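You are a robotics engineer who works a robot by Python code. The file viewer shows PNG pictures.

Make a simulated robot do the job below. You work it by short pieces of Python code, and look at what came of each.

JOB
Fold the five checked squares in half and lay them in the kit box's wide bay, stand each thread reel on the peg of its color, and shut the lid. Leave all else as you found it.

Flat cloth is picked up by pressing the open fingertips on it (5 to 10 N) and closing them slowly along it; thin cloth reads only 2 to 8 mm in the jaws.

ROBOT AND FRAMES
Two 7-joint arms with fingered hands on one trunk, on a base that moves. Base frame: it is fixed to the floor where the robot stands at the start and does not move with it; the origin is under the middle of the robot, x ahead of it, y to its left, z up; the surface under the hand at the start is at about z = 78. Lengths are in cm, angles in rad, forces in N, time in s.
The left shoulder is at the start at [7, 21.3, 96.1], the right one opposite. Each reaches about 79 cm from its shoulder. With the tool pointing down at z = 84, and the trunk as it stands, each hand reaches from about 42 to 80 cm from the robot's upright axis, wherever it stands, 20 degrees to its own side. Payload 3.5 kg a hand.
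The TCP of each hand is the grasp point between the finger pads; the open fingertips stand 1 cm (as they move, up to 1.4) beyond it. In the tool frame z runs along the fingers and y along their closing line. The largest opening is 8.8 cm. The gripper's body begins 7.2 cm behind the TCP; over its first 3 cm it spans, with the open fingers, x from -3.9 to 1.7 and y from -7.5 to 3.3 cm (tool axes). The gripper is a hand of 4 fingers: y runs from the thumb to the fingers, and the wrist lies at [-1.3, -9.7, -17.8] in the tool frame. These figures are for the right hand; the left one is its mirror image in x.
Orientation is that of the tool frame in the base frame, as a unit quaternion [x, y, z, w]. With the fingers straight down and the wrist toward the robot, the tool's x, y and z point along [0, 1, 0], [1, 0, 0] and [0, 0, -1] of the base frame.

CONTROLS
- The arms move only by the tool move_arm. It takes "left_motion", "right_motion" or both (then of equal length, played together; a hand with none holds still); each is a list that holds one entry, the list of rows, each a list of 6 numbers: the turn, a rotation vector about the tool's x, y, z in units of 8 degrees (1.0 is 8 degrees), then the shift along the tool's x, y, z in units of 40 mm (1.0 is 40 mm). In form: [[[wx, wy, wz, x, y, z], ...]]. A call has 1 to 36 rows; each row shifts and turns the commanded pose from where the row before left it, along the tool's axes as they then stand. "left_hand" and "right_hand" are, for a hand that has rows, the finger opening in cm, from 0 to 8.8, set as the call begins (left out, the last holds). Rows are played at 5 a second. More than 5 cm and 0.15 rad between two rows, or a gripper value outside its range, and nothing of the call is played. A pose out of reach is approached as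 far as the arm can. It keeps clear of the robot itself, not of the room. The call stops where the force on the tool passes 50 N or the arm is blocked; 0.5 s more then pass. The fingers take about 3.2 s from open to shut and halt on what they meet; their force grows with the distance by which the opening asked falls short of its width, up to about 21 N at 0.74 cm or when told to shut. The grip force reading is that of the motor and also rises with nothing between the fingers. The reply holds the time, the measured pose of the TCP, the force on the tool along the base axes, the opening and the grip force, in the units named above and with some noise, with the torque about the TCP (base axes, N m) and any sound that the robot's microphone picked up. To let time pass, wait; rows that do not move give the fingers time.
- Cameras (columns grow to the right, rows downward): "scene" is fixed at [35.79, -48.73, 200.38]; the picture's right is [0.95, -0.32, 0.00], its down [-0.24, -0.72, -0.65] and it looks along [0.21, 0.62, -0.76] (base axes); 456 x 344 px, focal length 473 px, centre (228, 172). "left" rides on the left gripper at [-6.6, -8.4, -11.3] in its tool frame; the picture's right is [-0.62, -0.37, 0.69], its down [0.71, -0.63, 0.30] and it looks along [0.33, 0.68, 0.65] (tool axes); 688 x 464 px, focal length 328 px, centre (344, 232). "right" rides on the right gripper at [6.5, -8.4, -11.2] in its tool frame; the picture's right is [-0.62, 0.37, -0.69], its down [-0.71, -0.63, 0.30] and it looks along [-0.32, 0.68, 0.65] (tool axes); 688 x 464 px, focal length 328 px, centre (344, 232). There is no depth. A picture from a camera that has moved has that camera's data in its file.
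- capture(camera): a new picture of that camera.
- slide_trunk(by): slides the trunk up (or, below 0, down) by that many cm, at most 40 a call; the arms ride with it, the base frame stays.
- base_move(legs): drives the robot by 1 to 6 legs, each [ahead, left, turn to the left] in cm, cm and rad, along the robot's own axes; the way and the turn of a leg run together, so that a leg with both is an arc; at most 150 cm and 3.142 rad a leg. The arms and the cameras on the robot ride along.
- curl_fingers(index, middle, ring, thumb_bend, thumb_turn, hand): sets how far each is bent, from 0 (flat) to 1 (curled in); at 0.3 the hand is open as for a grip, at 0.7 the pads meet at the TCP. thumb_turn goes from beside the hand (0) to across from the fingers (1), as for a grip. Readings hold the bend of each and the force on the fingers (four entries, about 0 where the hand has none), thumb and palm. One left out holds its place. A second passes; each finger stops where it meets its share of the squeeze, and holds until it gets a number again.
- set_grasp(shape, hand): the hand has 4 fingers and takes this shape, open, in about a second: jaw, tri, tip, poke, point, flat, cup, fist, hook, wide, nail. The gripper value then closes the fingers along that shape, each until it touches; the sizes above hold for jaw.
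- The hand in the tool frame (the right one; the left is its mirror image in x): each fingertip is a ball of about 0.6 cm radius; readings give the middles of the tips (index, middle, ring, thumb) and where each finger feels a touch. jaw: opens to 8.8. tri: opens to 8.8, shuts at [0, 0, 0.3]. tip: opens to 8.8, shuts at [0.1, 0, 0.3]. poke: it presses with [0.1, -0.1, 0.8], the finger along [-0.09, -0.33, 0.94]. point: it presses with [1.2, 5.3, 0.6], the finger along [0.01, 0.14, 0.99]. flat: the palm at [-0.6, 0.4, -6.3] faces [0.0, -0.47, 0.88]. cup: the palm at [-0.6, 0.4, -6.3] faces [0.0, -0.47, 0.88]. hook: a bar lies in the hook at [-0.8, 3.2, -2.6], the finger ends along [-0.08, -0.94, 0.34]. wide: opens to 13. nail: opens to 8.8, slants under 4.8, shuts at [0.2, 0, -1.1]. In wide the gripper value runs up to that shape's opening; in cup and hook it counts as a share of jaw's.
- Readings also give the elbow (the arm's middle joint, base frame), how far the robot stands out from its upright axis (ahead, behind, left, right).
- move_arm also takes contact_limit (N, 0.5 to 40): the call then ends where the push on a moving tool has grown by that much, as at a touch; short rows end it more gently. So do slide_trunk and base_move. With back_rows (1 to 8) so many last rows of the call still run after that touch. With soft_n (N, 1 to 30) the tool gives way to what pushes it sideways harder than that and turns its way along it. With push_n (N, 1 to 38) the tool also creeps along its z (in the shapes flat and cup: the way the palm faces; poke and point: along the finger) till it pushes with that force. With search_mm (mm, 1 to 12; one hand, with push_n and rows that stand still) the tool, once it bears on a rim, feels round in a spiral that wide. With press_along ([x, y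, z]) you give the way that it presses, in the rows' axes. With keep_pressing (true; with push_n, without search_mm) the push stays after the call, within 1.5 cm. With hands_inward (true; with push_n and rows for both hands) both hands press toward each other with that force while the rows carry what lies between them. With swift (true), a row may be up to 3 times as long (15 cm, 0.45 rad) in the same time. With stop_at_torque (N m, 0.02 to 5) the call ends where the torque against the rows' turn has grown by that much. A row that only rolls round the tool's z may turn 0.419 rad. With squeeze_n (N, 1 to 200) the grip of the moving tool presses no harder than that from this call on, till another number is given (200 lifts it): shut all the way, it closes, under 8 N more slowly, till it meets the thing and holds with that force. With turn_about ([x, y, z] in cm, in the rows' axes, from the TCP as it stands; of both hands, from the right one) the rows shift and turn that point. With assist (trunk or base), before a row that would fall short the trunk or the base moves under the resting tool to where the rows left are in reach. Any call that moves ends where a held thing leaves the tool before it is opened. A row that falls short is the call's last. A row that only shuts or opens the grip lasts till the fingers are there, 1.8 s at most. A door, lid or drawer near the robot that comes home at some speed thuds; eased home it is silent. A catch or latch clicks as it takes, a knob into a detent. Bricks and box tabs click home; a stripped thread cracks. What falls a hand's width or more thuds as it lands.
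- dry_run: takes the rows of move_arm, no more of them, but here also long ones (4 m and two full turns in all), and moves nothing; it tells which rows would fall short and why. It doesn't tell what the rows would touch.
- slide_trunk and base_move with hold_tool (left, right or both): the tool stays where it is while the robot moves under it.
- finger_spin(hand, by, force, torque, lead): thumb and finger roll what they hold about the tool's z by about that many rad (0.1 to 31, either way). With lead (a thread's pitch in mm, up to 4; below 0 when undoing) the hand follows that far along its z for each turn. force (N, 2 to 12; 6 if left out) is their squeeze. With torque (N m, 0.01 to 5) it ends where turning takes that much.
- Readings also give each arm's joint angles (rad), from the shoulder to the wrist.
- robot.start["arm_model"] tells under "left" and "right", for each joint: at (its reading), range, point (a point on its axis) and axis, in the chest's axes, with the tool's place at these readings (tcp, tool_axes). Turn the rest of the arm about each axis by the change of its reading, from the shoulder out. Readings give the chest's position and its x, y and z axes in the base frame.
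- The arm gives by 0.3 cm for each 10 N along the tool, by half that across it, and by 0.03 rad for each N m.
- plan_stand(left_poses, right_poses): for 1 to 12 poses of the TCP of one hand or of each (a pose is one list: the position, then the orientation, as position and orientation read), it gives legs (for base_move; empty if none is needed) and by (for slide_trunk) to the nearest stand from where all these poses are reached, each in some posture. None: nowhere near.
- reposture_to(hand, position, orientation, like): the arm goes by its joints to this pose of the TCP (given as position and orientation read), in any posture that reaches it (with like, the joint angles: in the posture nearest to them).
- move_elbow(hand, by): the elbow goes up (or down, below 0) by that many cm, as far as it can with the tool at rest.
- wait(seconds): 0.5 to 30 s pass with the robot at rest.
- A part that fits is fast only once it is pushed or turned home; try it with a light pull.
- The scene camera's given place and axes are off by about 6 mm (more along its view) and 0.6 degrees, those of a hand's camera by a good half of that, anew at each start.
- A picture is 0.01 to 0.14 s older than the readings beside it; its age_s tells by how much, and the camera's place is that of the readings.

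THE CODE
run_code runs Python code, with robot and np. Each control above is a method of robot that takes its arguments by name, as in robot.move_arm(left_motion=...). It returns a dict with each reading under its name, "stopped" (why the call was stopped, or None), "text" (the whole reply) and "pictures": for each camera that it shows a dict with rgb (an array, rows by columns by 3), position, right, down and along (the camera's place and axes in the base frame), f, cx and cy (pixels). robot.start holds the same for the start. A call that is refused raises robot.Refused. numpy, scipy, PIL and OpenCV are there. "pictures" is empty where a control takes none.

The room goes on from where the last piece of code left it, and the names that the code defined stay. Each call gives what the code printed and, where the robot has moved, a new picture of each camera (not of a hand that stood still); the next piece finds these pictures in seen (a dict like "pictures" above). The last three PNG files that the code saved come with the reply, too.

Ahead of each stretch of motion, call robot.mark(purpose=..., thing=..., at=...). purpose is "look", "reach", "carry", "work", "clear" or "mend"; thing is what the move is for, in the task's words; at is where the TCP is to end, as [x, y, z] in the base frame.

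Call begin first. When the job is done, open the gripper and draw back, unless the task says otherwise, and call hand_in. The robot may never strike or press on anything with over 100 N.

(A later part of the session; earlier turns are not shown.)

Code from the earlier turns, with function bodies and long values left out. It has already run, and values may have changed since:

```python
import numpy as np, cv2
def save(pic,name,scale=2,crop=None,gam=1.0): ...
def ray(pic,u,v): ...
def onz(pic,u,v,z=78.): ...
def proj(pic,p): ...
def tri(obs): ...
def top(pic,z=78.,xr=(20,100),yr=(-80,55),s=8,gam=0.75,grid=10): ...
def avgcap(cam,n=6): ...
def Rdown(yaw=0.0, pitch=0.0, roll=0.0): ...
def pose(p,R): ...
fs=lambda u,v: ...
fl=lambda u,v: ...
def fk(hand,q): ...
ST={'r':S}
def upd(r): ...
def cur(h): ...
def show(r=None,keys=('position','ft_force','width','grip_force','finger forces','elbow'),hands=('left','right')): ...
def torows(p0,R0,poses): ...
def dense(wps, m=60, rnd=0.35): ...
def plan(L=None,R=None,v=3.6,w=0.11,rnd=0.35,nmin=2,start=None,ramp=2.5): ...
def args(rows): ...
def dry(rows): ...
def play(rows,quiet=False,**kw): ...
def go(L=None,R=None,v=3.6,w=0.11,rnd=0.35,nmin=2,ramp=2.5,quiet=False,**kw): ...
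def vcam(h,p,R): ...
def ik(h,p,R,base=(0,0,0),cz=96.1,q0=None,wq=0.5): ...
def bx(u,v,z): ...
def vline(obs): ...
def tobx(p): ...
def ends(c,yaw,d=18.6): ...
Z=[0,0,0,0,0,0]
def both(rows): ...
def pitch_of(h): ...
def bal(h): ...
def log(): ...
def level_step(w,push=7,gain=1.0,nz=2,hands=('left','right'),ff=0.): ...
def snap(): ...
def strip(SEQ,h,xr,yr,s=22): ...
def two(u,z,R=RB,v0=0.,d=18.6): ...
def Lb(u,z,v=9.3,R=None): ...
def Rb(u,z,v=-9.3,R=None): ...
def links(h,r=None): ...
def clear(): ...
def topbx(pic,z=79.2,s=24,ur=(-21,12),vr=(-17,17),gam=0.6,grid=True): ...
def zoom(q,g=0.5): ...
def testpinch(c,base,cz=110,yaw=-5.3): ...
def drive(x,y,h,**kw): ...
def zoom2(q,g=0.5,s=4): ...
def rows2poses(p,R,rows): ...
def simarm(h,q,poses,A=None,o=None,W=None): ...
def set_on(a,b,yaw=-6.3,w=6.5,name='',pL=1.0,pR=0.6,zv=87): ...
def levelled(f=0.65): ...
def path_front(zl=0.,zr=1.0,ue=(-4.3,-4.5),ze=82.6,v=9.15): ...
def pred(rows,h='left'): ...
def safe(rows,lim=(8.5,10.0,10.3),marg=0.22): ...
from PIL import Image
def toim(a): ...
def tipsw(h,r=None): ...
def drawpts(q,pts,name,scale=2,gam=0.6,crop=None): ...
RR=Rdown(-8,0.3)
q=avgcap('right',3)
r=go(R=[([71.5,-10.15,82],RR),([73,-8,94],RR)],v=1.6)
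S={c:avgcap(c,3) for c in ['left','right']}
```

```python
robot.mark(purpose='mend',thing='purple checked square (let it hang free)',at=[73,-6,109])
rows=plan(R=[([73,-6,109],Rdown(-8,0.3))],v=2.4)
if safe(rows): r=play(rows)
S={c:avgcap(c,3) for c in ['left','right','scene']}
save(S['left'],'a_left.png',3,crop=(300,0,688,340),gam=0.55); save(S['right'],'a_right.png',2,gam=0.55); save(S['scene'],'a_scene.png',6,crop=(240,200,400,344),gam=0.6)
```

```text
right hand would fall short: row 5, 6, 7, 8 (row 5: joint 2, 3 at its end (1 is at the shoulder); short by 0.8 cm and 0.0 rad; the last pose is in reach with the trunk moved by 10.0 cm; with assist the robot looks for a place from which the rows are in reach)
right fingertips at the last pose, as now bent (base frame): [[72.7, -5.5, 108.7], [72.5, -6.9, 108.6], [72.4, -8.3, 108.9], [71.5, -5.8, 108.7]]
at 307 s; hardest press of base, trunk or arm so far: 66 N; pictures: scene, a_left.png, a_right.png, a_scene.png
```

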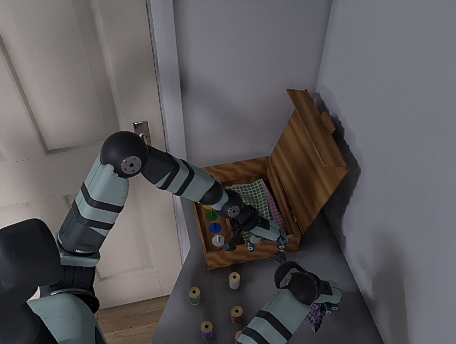

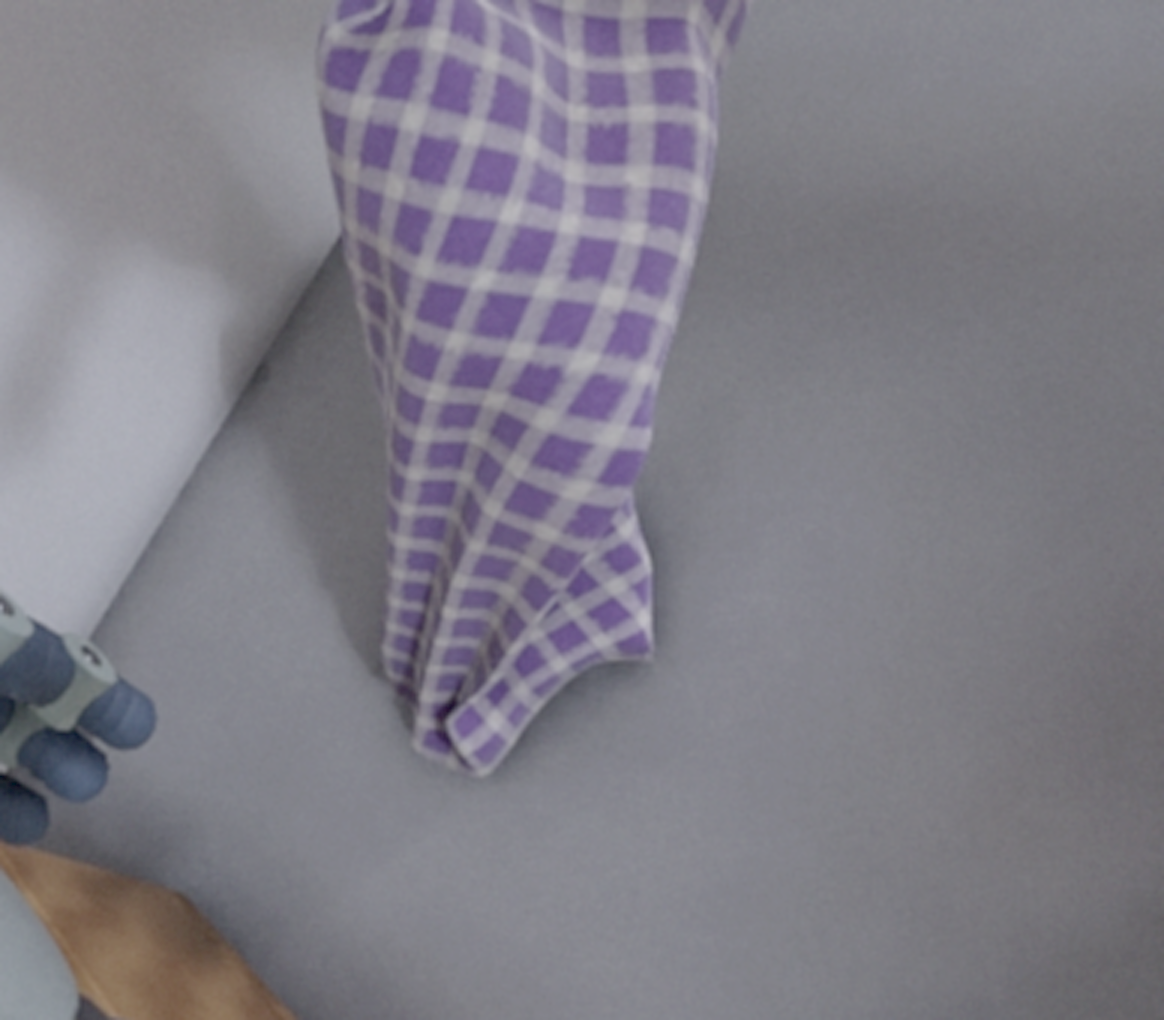

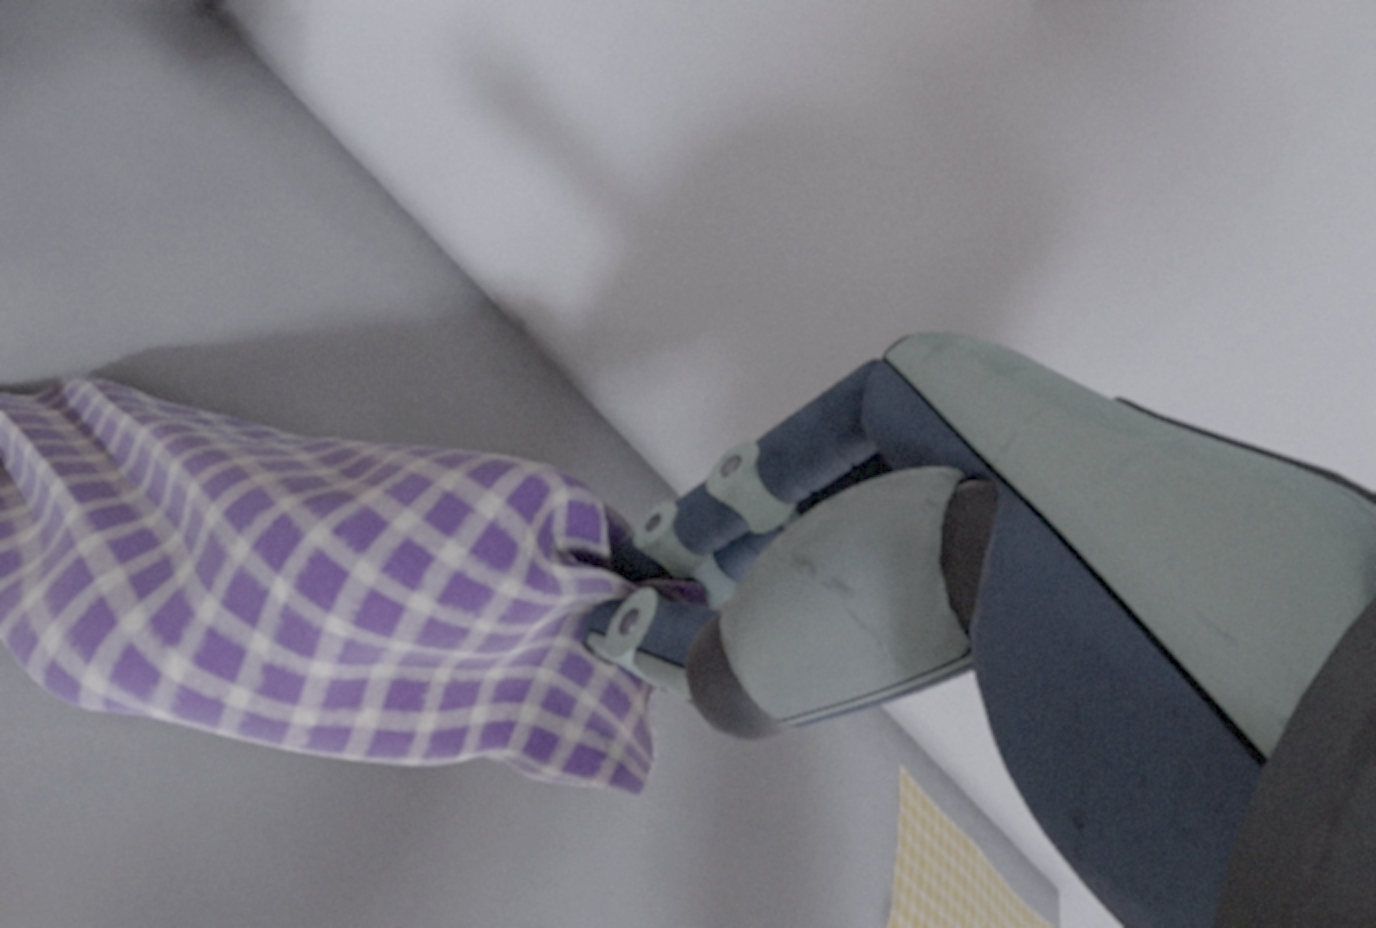

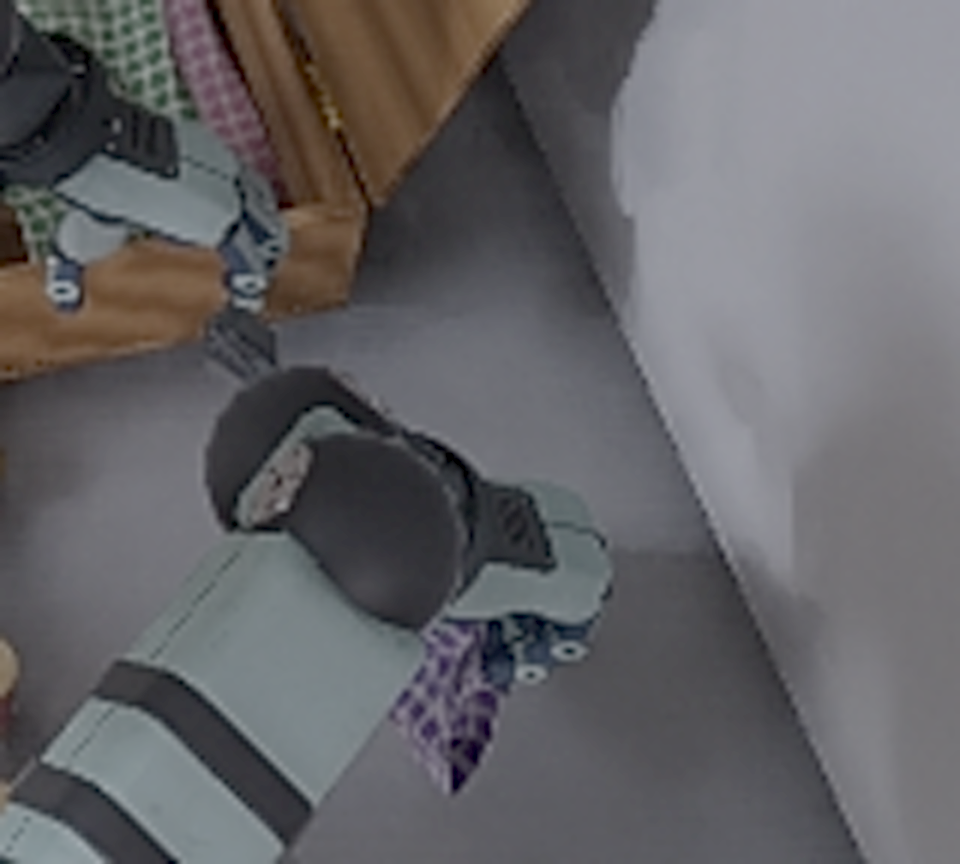

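```python
print(ST['r']['right_joint angles'])
am=robot.start['arm_model']
print([j['range'] for j in am['right']['joints']] if 'joints' in am['right'] else am['right'])
for p,R_ in (([73,-6,109],Rdown(-8,25)),([72,-8,109],Rdown(10,25)),([70,-8,109],Rdown(20,30)),([73,-10,109],Rdown(30,30))):
    rows=plan(R=[(p,R_)],v=2.4); d=robot.dry_run(**args(rows)); print(p,d['text'].split('\n')[0])
```

```text
[1.588, -0.344, 2.162, 0.463, 1.21, 0.956, -1.089]
{'at': [2.66878, -0.1878, -0.07103, 0.52395, -1.06483, -1.40359, 1.1973], 'range': [[-1.15192, 2.96706], [-0.40143, 2.56563], [-2.56563, 2.56563], [0.03491, 2.51327], [-1.46608, 1.46608], [-2.00713, 2.00713], [-3.00197, 3.00197]], 'point': [[6.76, -14.64, 0.02], [6.76, -21.39, 0.01], [10.7, -19.74, 7.77], [22.49, -16.11, 24.59], [39.36, -12.87, 38.88], [42.14, -6.23, 39.52], [45.49, -6.21, 35.16]], 'axis': [[0.0, -1.0, -0.001], [0.8914, 0.0005, -0.4532], [0.4452, 0.1858, 0.876], [-0.0211, 0.9801, -0.1972], [0.5523, -0.153, -0.8195], [0.7391, -0.3647, 0.5663], [0.6088, 0.0021, -0.7933]], 'slides': [False, False, False, False, False, False, False], 'tcp': [51.99, -4.92, 21.83], 'tool_axes': [[-0.0014, 1.0, 0.0015], [1.0, 0.0014, 0.0088], [0.0088, 0.0016, -1.0]]}
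[73, -6, 109] every row is in reach
[72, -8, 109] every row is in reach
[70, -8, 109] every row is in reach
[73, -10, 109] every row is in reach
at 307 s; hardest press of base, trunk or arm so far: 66 N; pictures: scene
```

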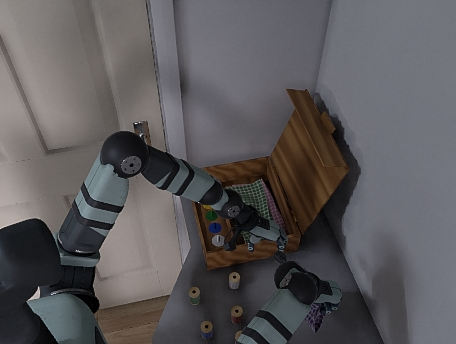

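```python
rows=plan(R=[([72,-7,108],Rdown(10,25))],v=2.4)
if safe(rows): r=play(rows)
S={c:avgcap(c,3) for c in ['left','right','scene']}
save(S['left'],'a_left.png',3,crop=(300,0,688,340),gam=0.55); save(S['right'],'a_right.png',2,gam=0.55); save(S['scene'],'a_scene.png',6,crop=(240,200,400,344),gam=0.6)
```

```text
t 308.5 stopped: None | base [10.02, -12.43, -0.082] chest z 110.18 out [64.0, 26.0, 37.0, 28.0]
  left {'position': [66.03, 9.98, 94.0], 'ft_force': [-0.1, -0.5, 0.3], 'width': 5.98, 'grip_force': 0.1, 'finger forces': [0.0, 0.0, 0.0, 0.1, 0.1, 0.0], 'elbow': [35.89, 16.72, 132.79]}
  right {'position': [71.91, -7.07, 107.95], 'ft_force': [-0.4, 0.3, 1.6], 'width': 0.0, 'grip_force': 20.7, 'finger forces': [0.0, 0.1, 0.0, 0.0, 0.0, 0.0], 'elbow': [44.51, -33.2, 113.2]}
  >> ["right joints allow a turn about the tool's z of: [0.873, -1.396]", 'hardest press of base, trunk or arm so far: 66 N', 'stops so far: 2']
at 311 s; hardest press of base, trunk or arm so far: 66 N; pictures: scene, right, a_left.png, a_right.png, a_scene.png
```

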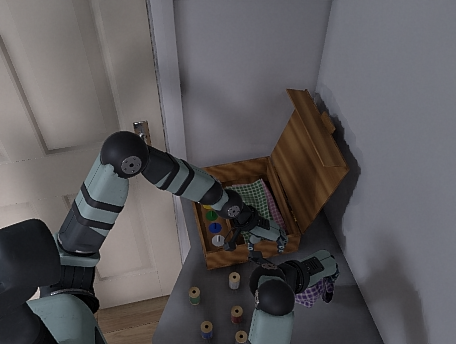

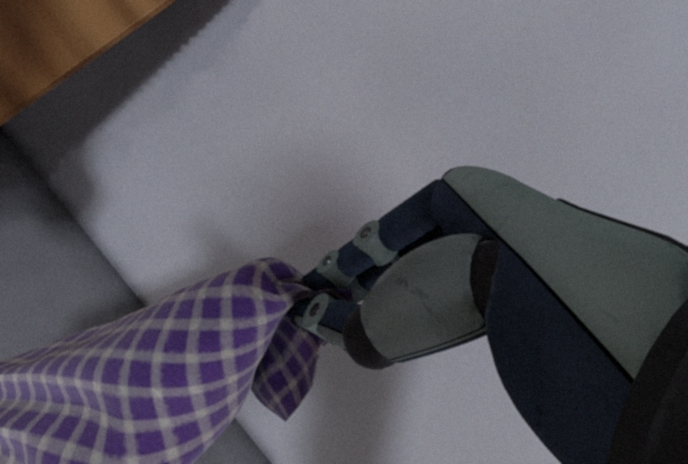

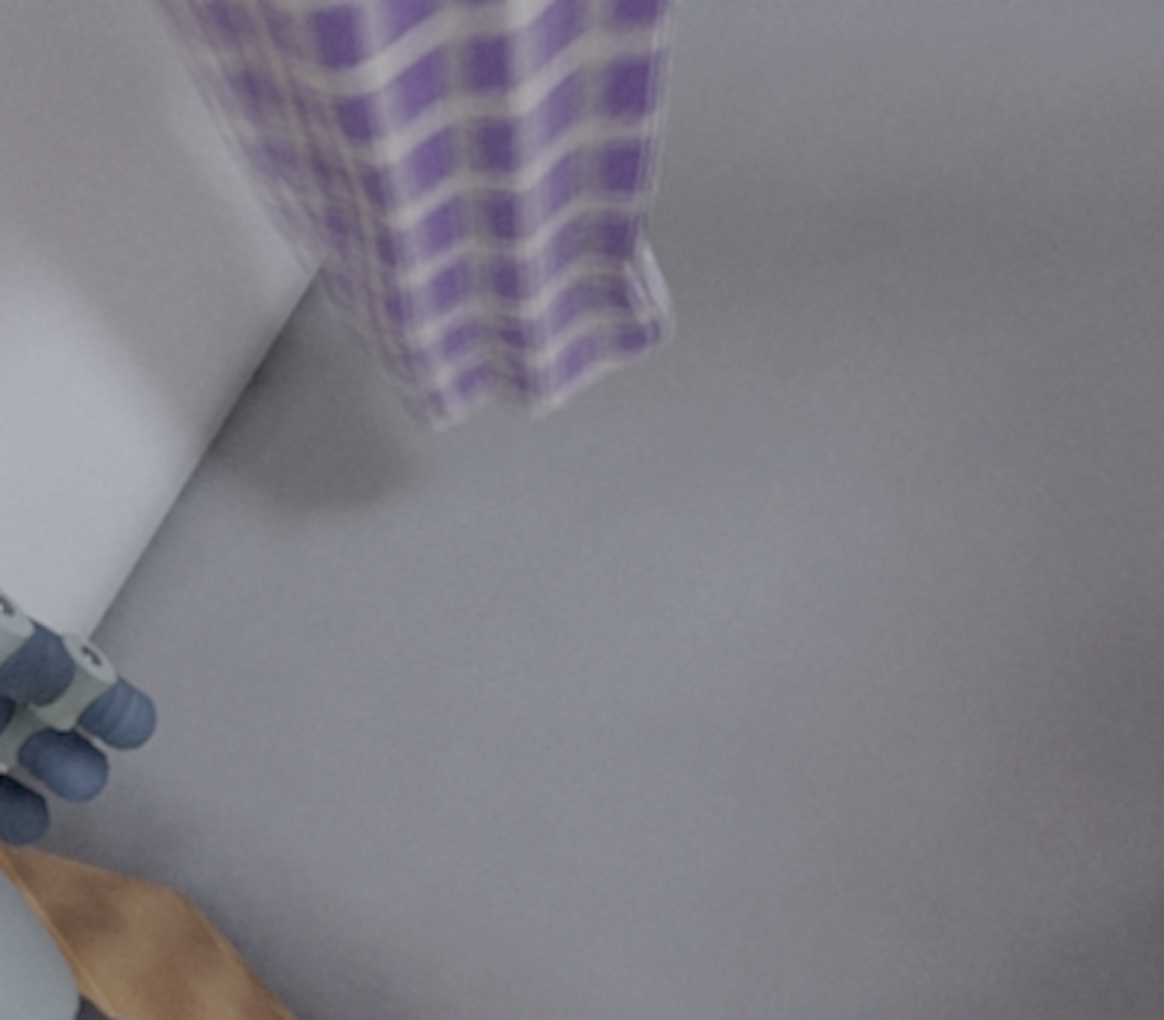

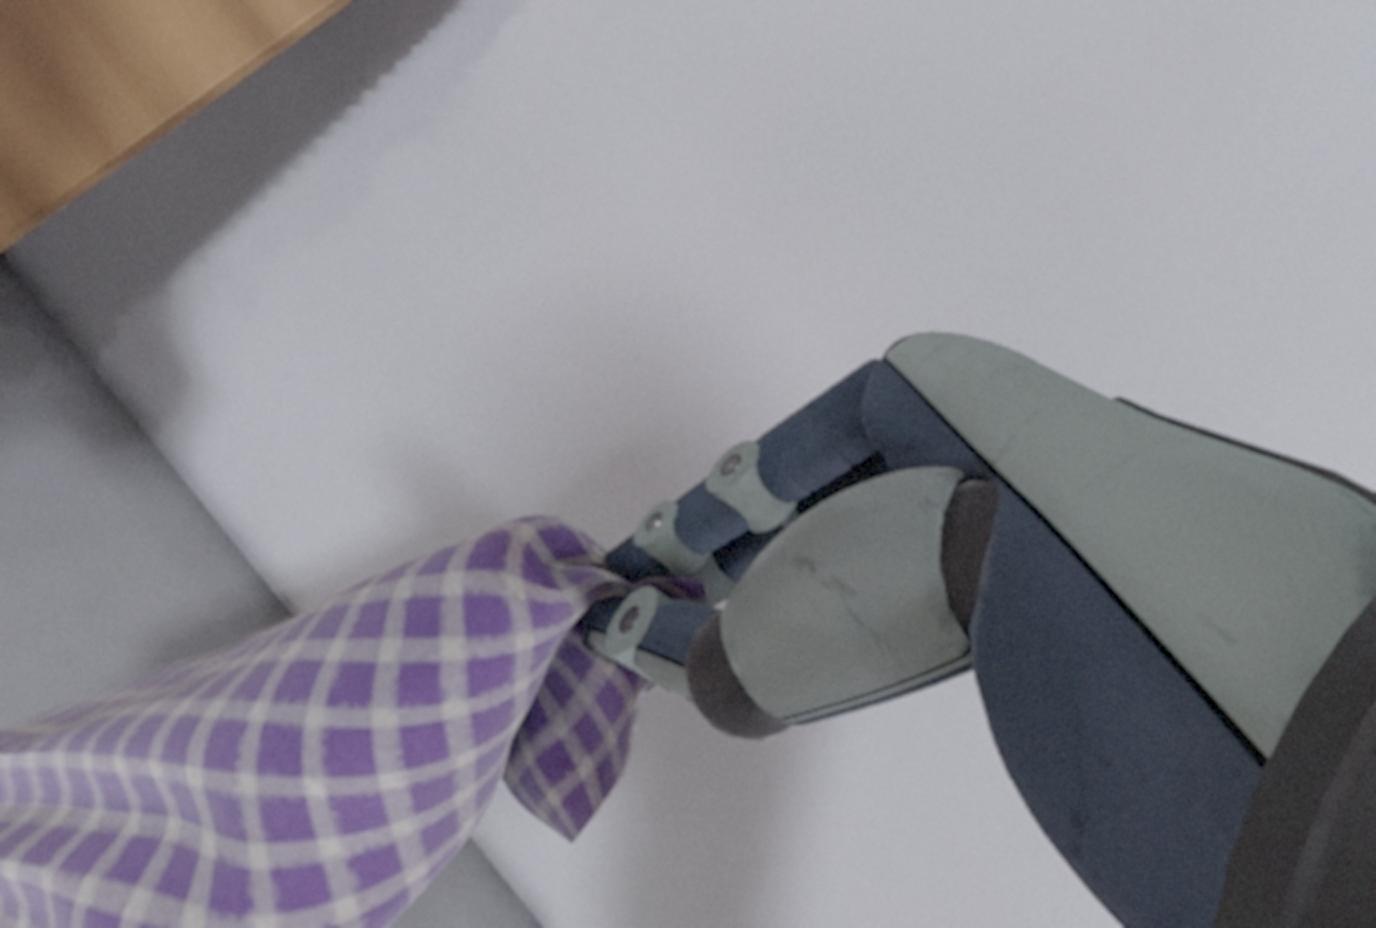

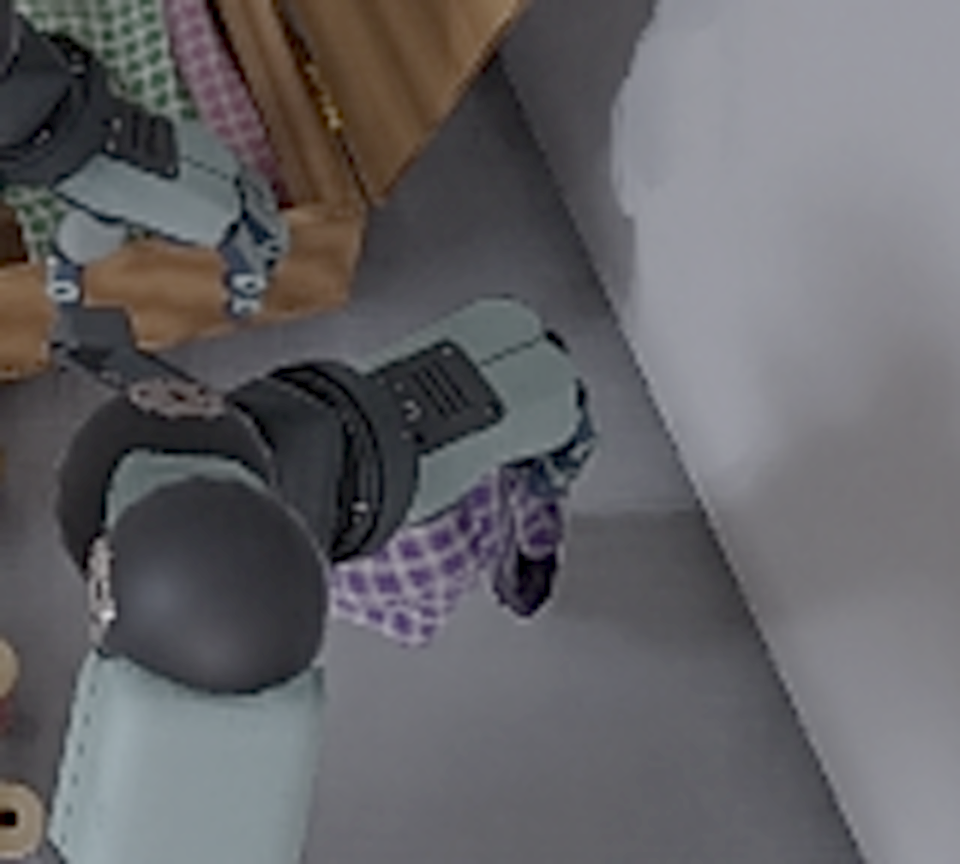

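```python
S={c:avgcap(c,4) for c in ['left','right','scene']}
save(S['left'],'a_left.png',4,crop=(320,0,600,220),gam=0.55); save(S['right'],'a_right.png',3,crop=(0,200,400,464),gam=0.55); save(S['scene'],'a_scene.png',10,crop=(270,240,360,330),gam=0.6)
for c in S: print(c,np.round(S[c]['position'],1))
```

```text
left [ 55.9   6.4 105.1]
right [ 58.6  -2.9 114.4]
scene [ 35.8 -48.7 200.4]
at 311 s; hardest press of base, trunk or arm so far: 66 N; pictures: a_left.png, a_right.png, a_scene.png
```

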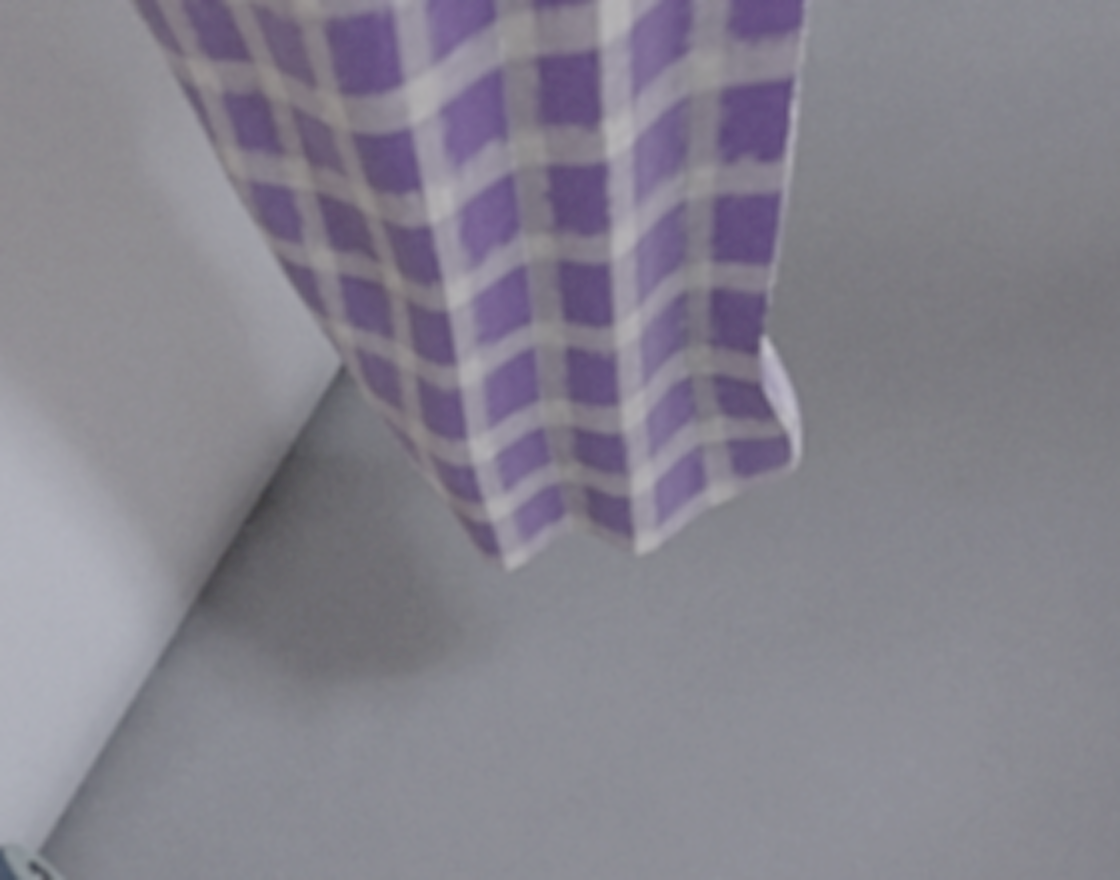

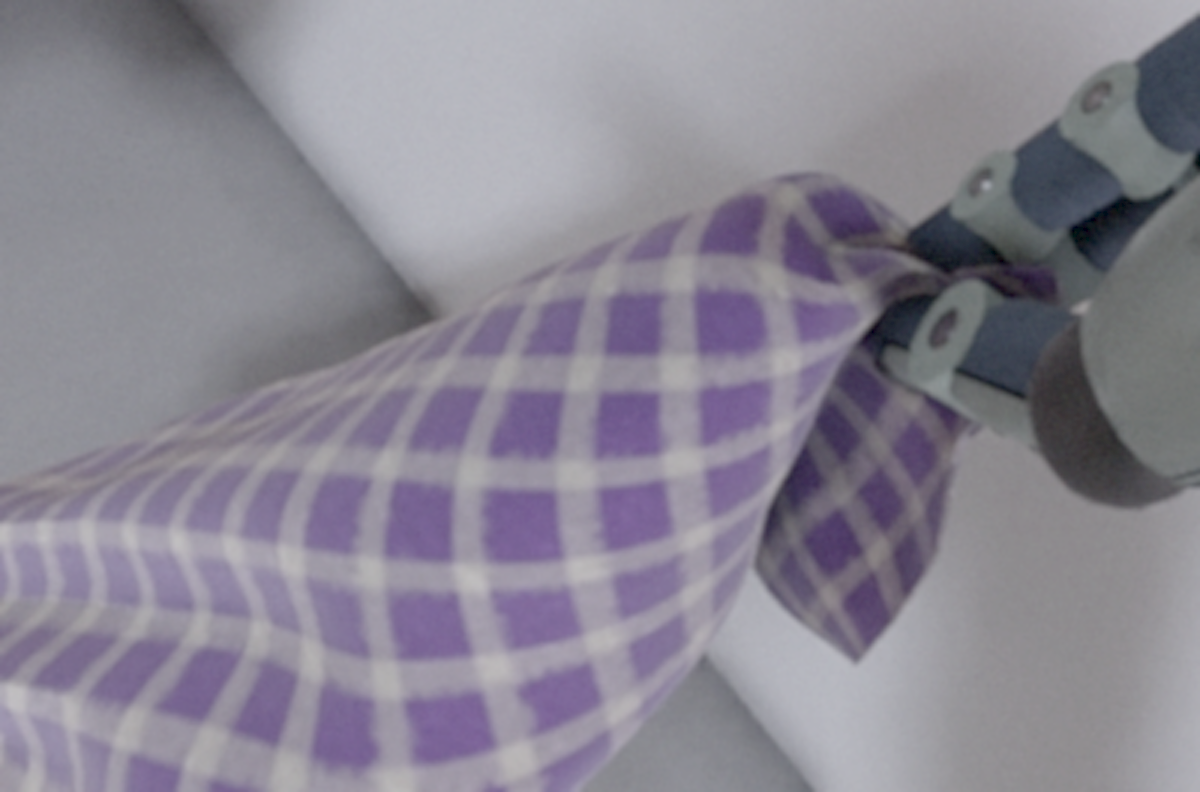

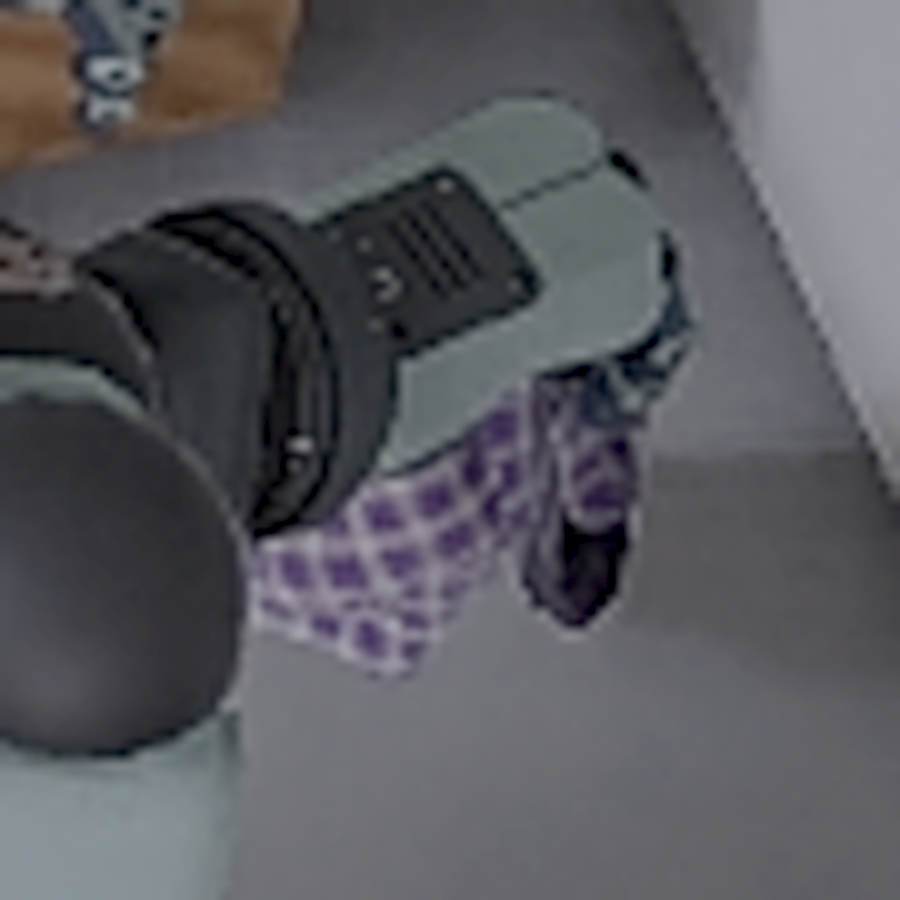

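```python
robot.mark(purpose='mend',thing='purple checked square (lay it out folded on the table)',at=[70.5,-27.5,80.5])
RR=Rdown(-8,0.3)
rows=plan(R=[([72.5,-6.5,103],Rdown(0,15)),([72.3,-9.5,99],Rdown(-4,10)),([71.5,-15.5,93.5],Rdown(-8,5)),([71,-22.5,86.5],RR),([70.5,-27.5,80.8],RR)],
          L=[([66,10,94],Rdown(-18,1)),([65.5,9,94],Rdown(-18,1)),([64.5,5,94],Rdown(-20,1)),([63.5,0,94],Rdown(-22,1)),([63,-4,94],Rdown(-24,1))],v=2.0)
if safe(rows): r=play(rows)
S={c:avgcap(c,4) for c in ['left','right']}
save(S['left'],'a_left.png',3,crop=(300,0,688,380),gam=0.55); save(S['right'],'a_right.png',2,gam=0.55)
Image.fromarray(top(S['left'],z=79.0,xr=(58,86),yr=(-34,2),s=28,gam=0.6,grid=5)).save('t_l.png')
```

```text
pred max v [-17.9 -17.6 -18.4] end q [ 2.6   0.08  0.18  2.02 -0.    0.05 -0.27] least margin 0.35 at j1
t 316.4 stopped: None | base [10.02, -12.43, -0.082] chest z 110.1 out [65.0, 26.0, 29.0, 36.0]
  left {'position': [62.93, -3.98, 93.99], 'ft_force': [-0.1, -0.2, 0.4], 'width': 5.98, 'grip_force': 0.0, 'finger forces': [0.0, 0.1, 0.0, 0.0, 0.0, 0.0], 'elbow': [36.09, 8.78, 134.09]}
  right {'position': [70.47, -27.55, 80.83], 'ft_force': [-0.5, -0.4, 0.7], 'width': 0.0, 'grip_force': 21.3, 'finger forces': [0.2, 0.1, 0.0, 0.0, 0.1, 0.0], 'elbow': [42.5, -44.91, 107.81]}
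  >> ["left joints allow a turn about the tool's z of: [3.84, -1.047]", "right joints allow a turn about the tool's z of: [0.873, -1.745]", 'hardest press of base, trunk or arm so far: 66 N', 'stops so far: 2']
at 316 s; hardest press of base, trunk or arm so far: 66 N; pictures: scene, right, left, a_left.png, a_right.png, t_l.png
```

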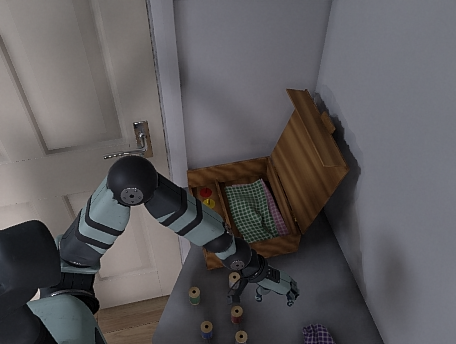

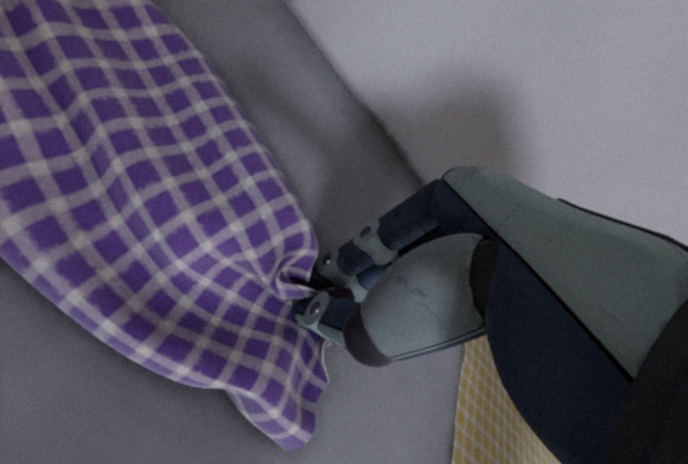

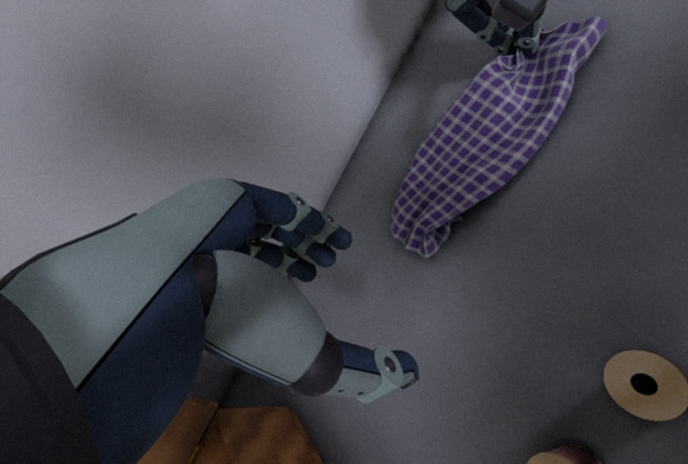

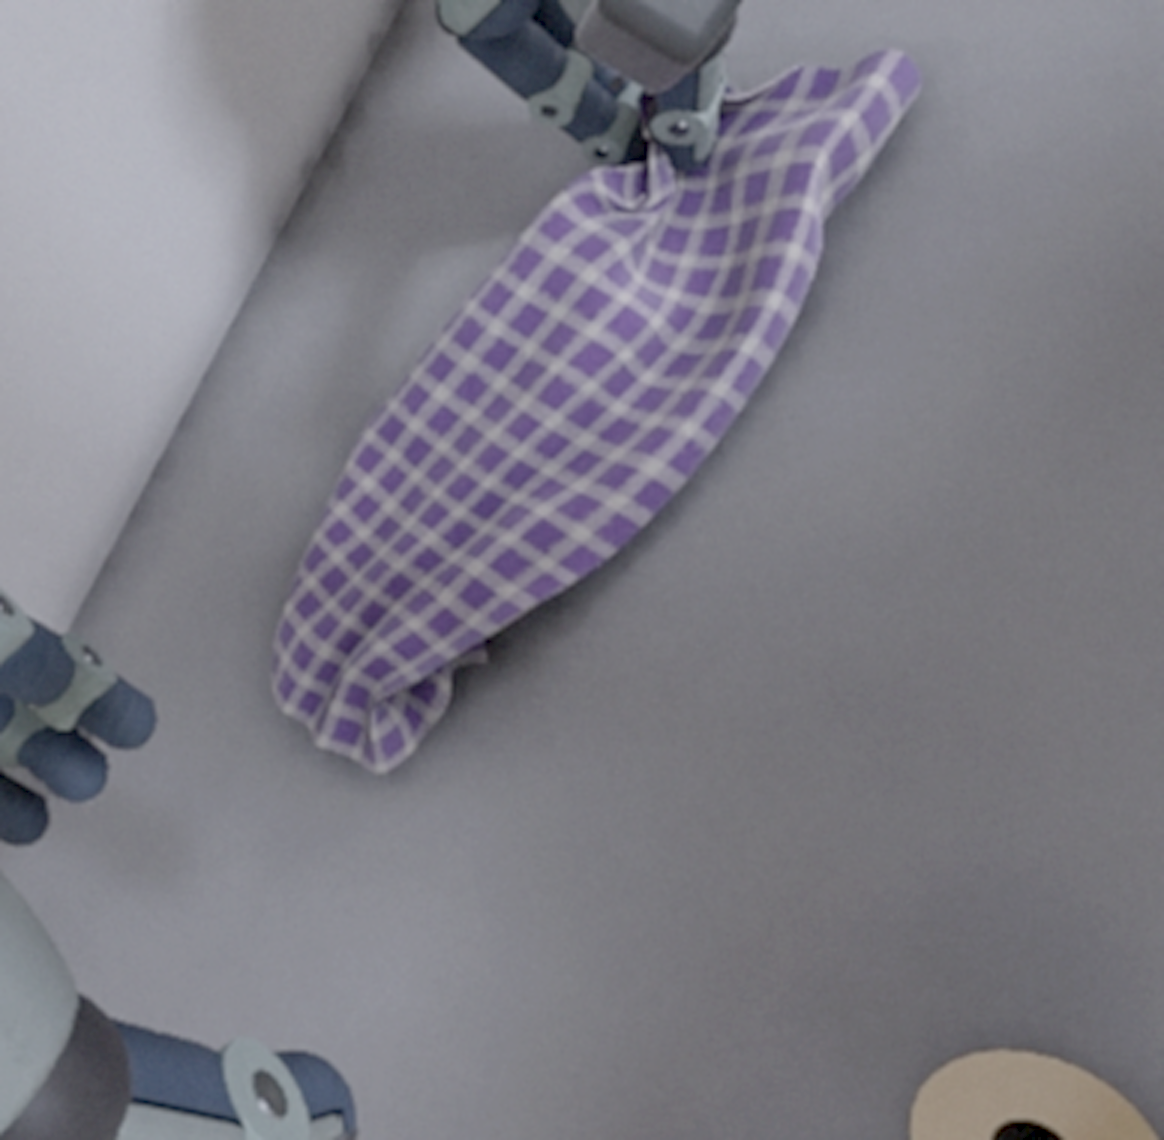

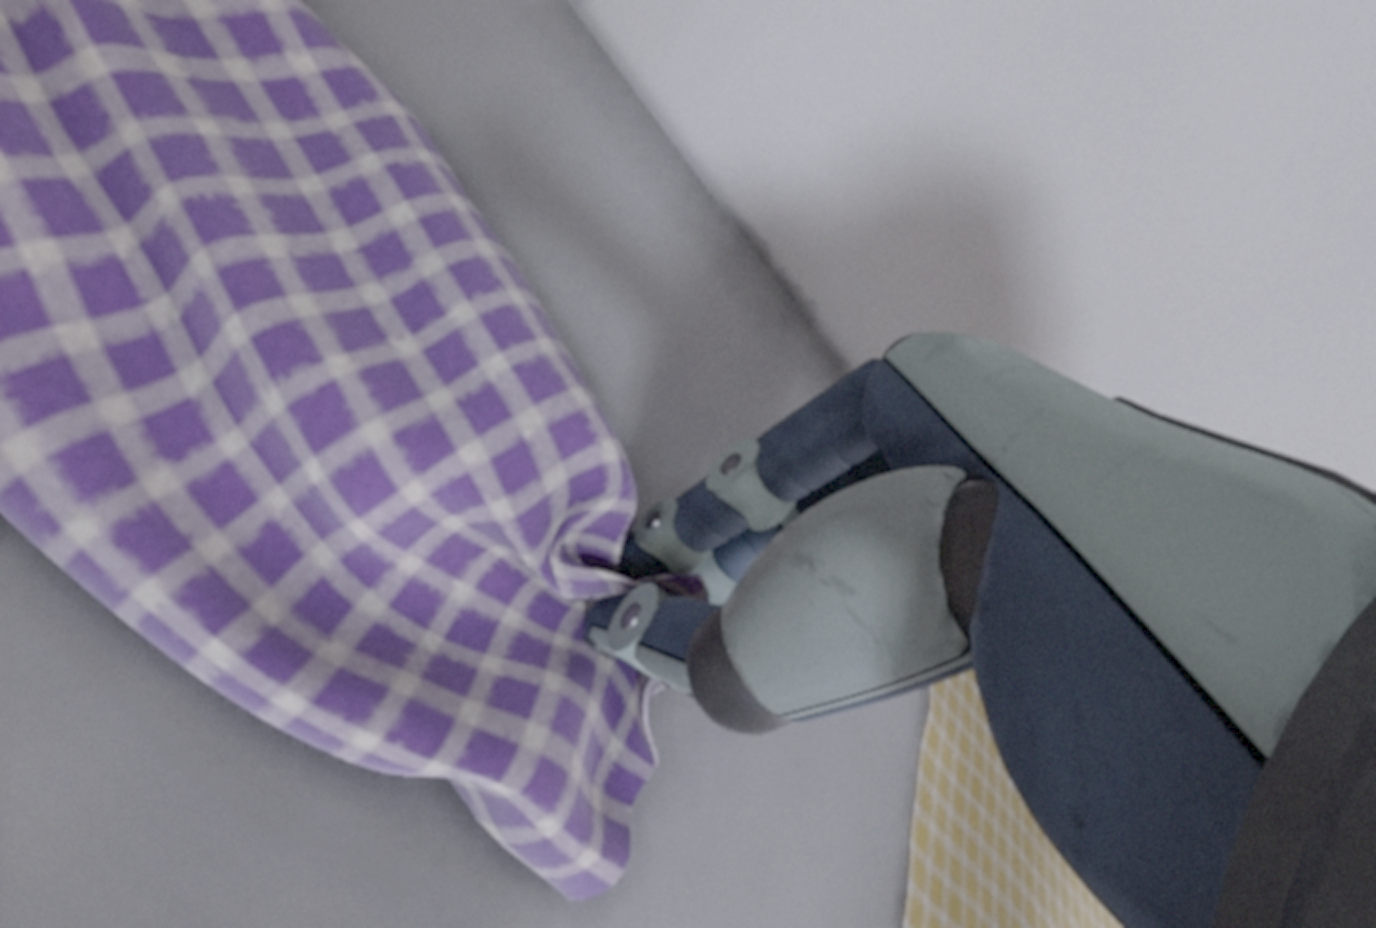

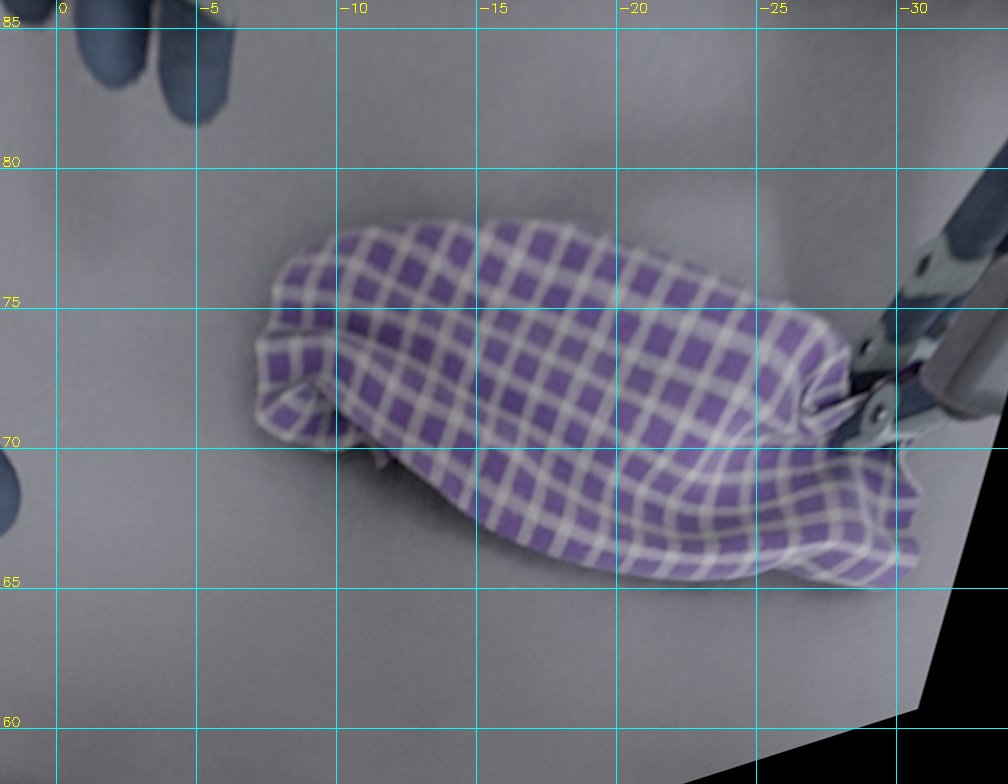

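```python
robot.mark(purpose='mend',thing='purple checked square (turn it over)',at=[76,-32,103.5])
rows=plan(R=[([72,-28,90],Rdown(-8,8)),([76,-32,103.5],Rdown(-8,22))],
          L=[([63,-4,94],Rdown(-24,3)),([63,-4,94],Rdown(-30,5))],v=2.2)
rows.pop('left')
if safe(rows): r=play(rows)
S={c:avgcap(c,4) for c in ['left','right']}
S={c:avgcap(c,4) for c in ['left','right']}
save(S['left'],'a_left.png',4,crop=(380,0,688,240),gam=0.55); save(S['right'],'a_right.png',2,gam=0.55)
```

```text
t 319.5 stopped: None | base [10.02, -12.43, -0.082] chest z 110.03 out [70.0, 26.0, 29.0, 40.0]
  left {'position': [62.95, -3.99, 94.02], 'ft_force': [-0.1, -0.3, 0.4], 'width': 5.98, 'grip_force': 0.0, 'finger forces': [0.1, 0.1, 0.0, 0.1, 0.1, 0.0], 'elbow': [35.99, 8.79, 134.09]}
  right {'position': [76.12, -31.92, 103.5], 'ft_force': [-0.3, 0.4, 1.4], 'width': 0.0, 'grip_force': 21.3, 'finger forces': [0.0, 0.0, 0.0, 0.0, 0.0, 0.0], 'elbow': [40.19, -48.09, 116.91]}
  >> ["right joints allow a turn about the tool's z of: [1.047, -1.745]", 'hardest press of base, trunk or arm so far: 66 N', 'stops so far: 2']
at 323 s; hardest press of base, trunk or arm so far: 66 N; pictures: scene, right, a_left.png, a_right.png
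```

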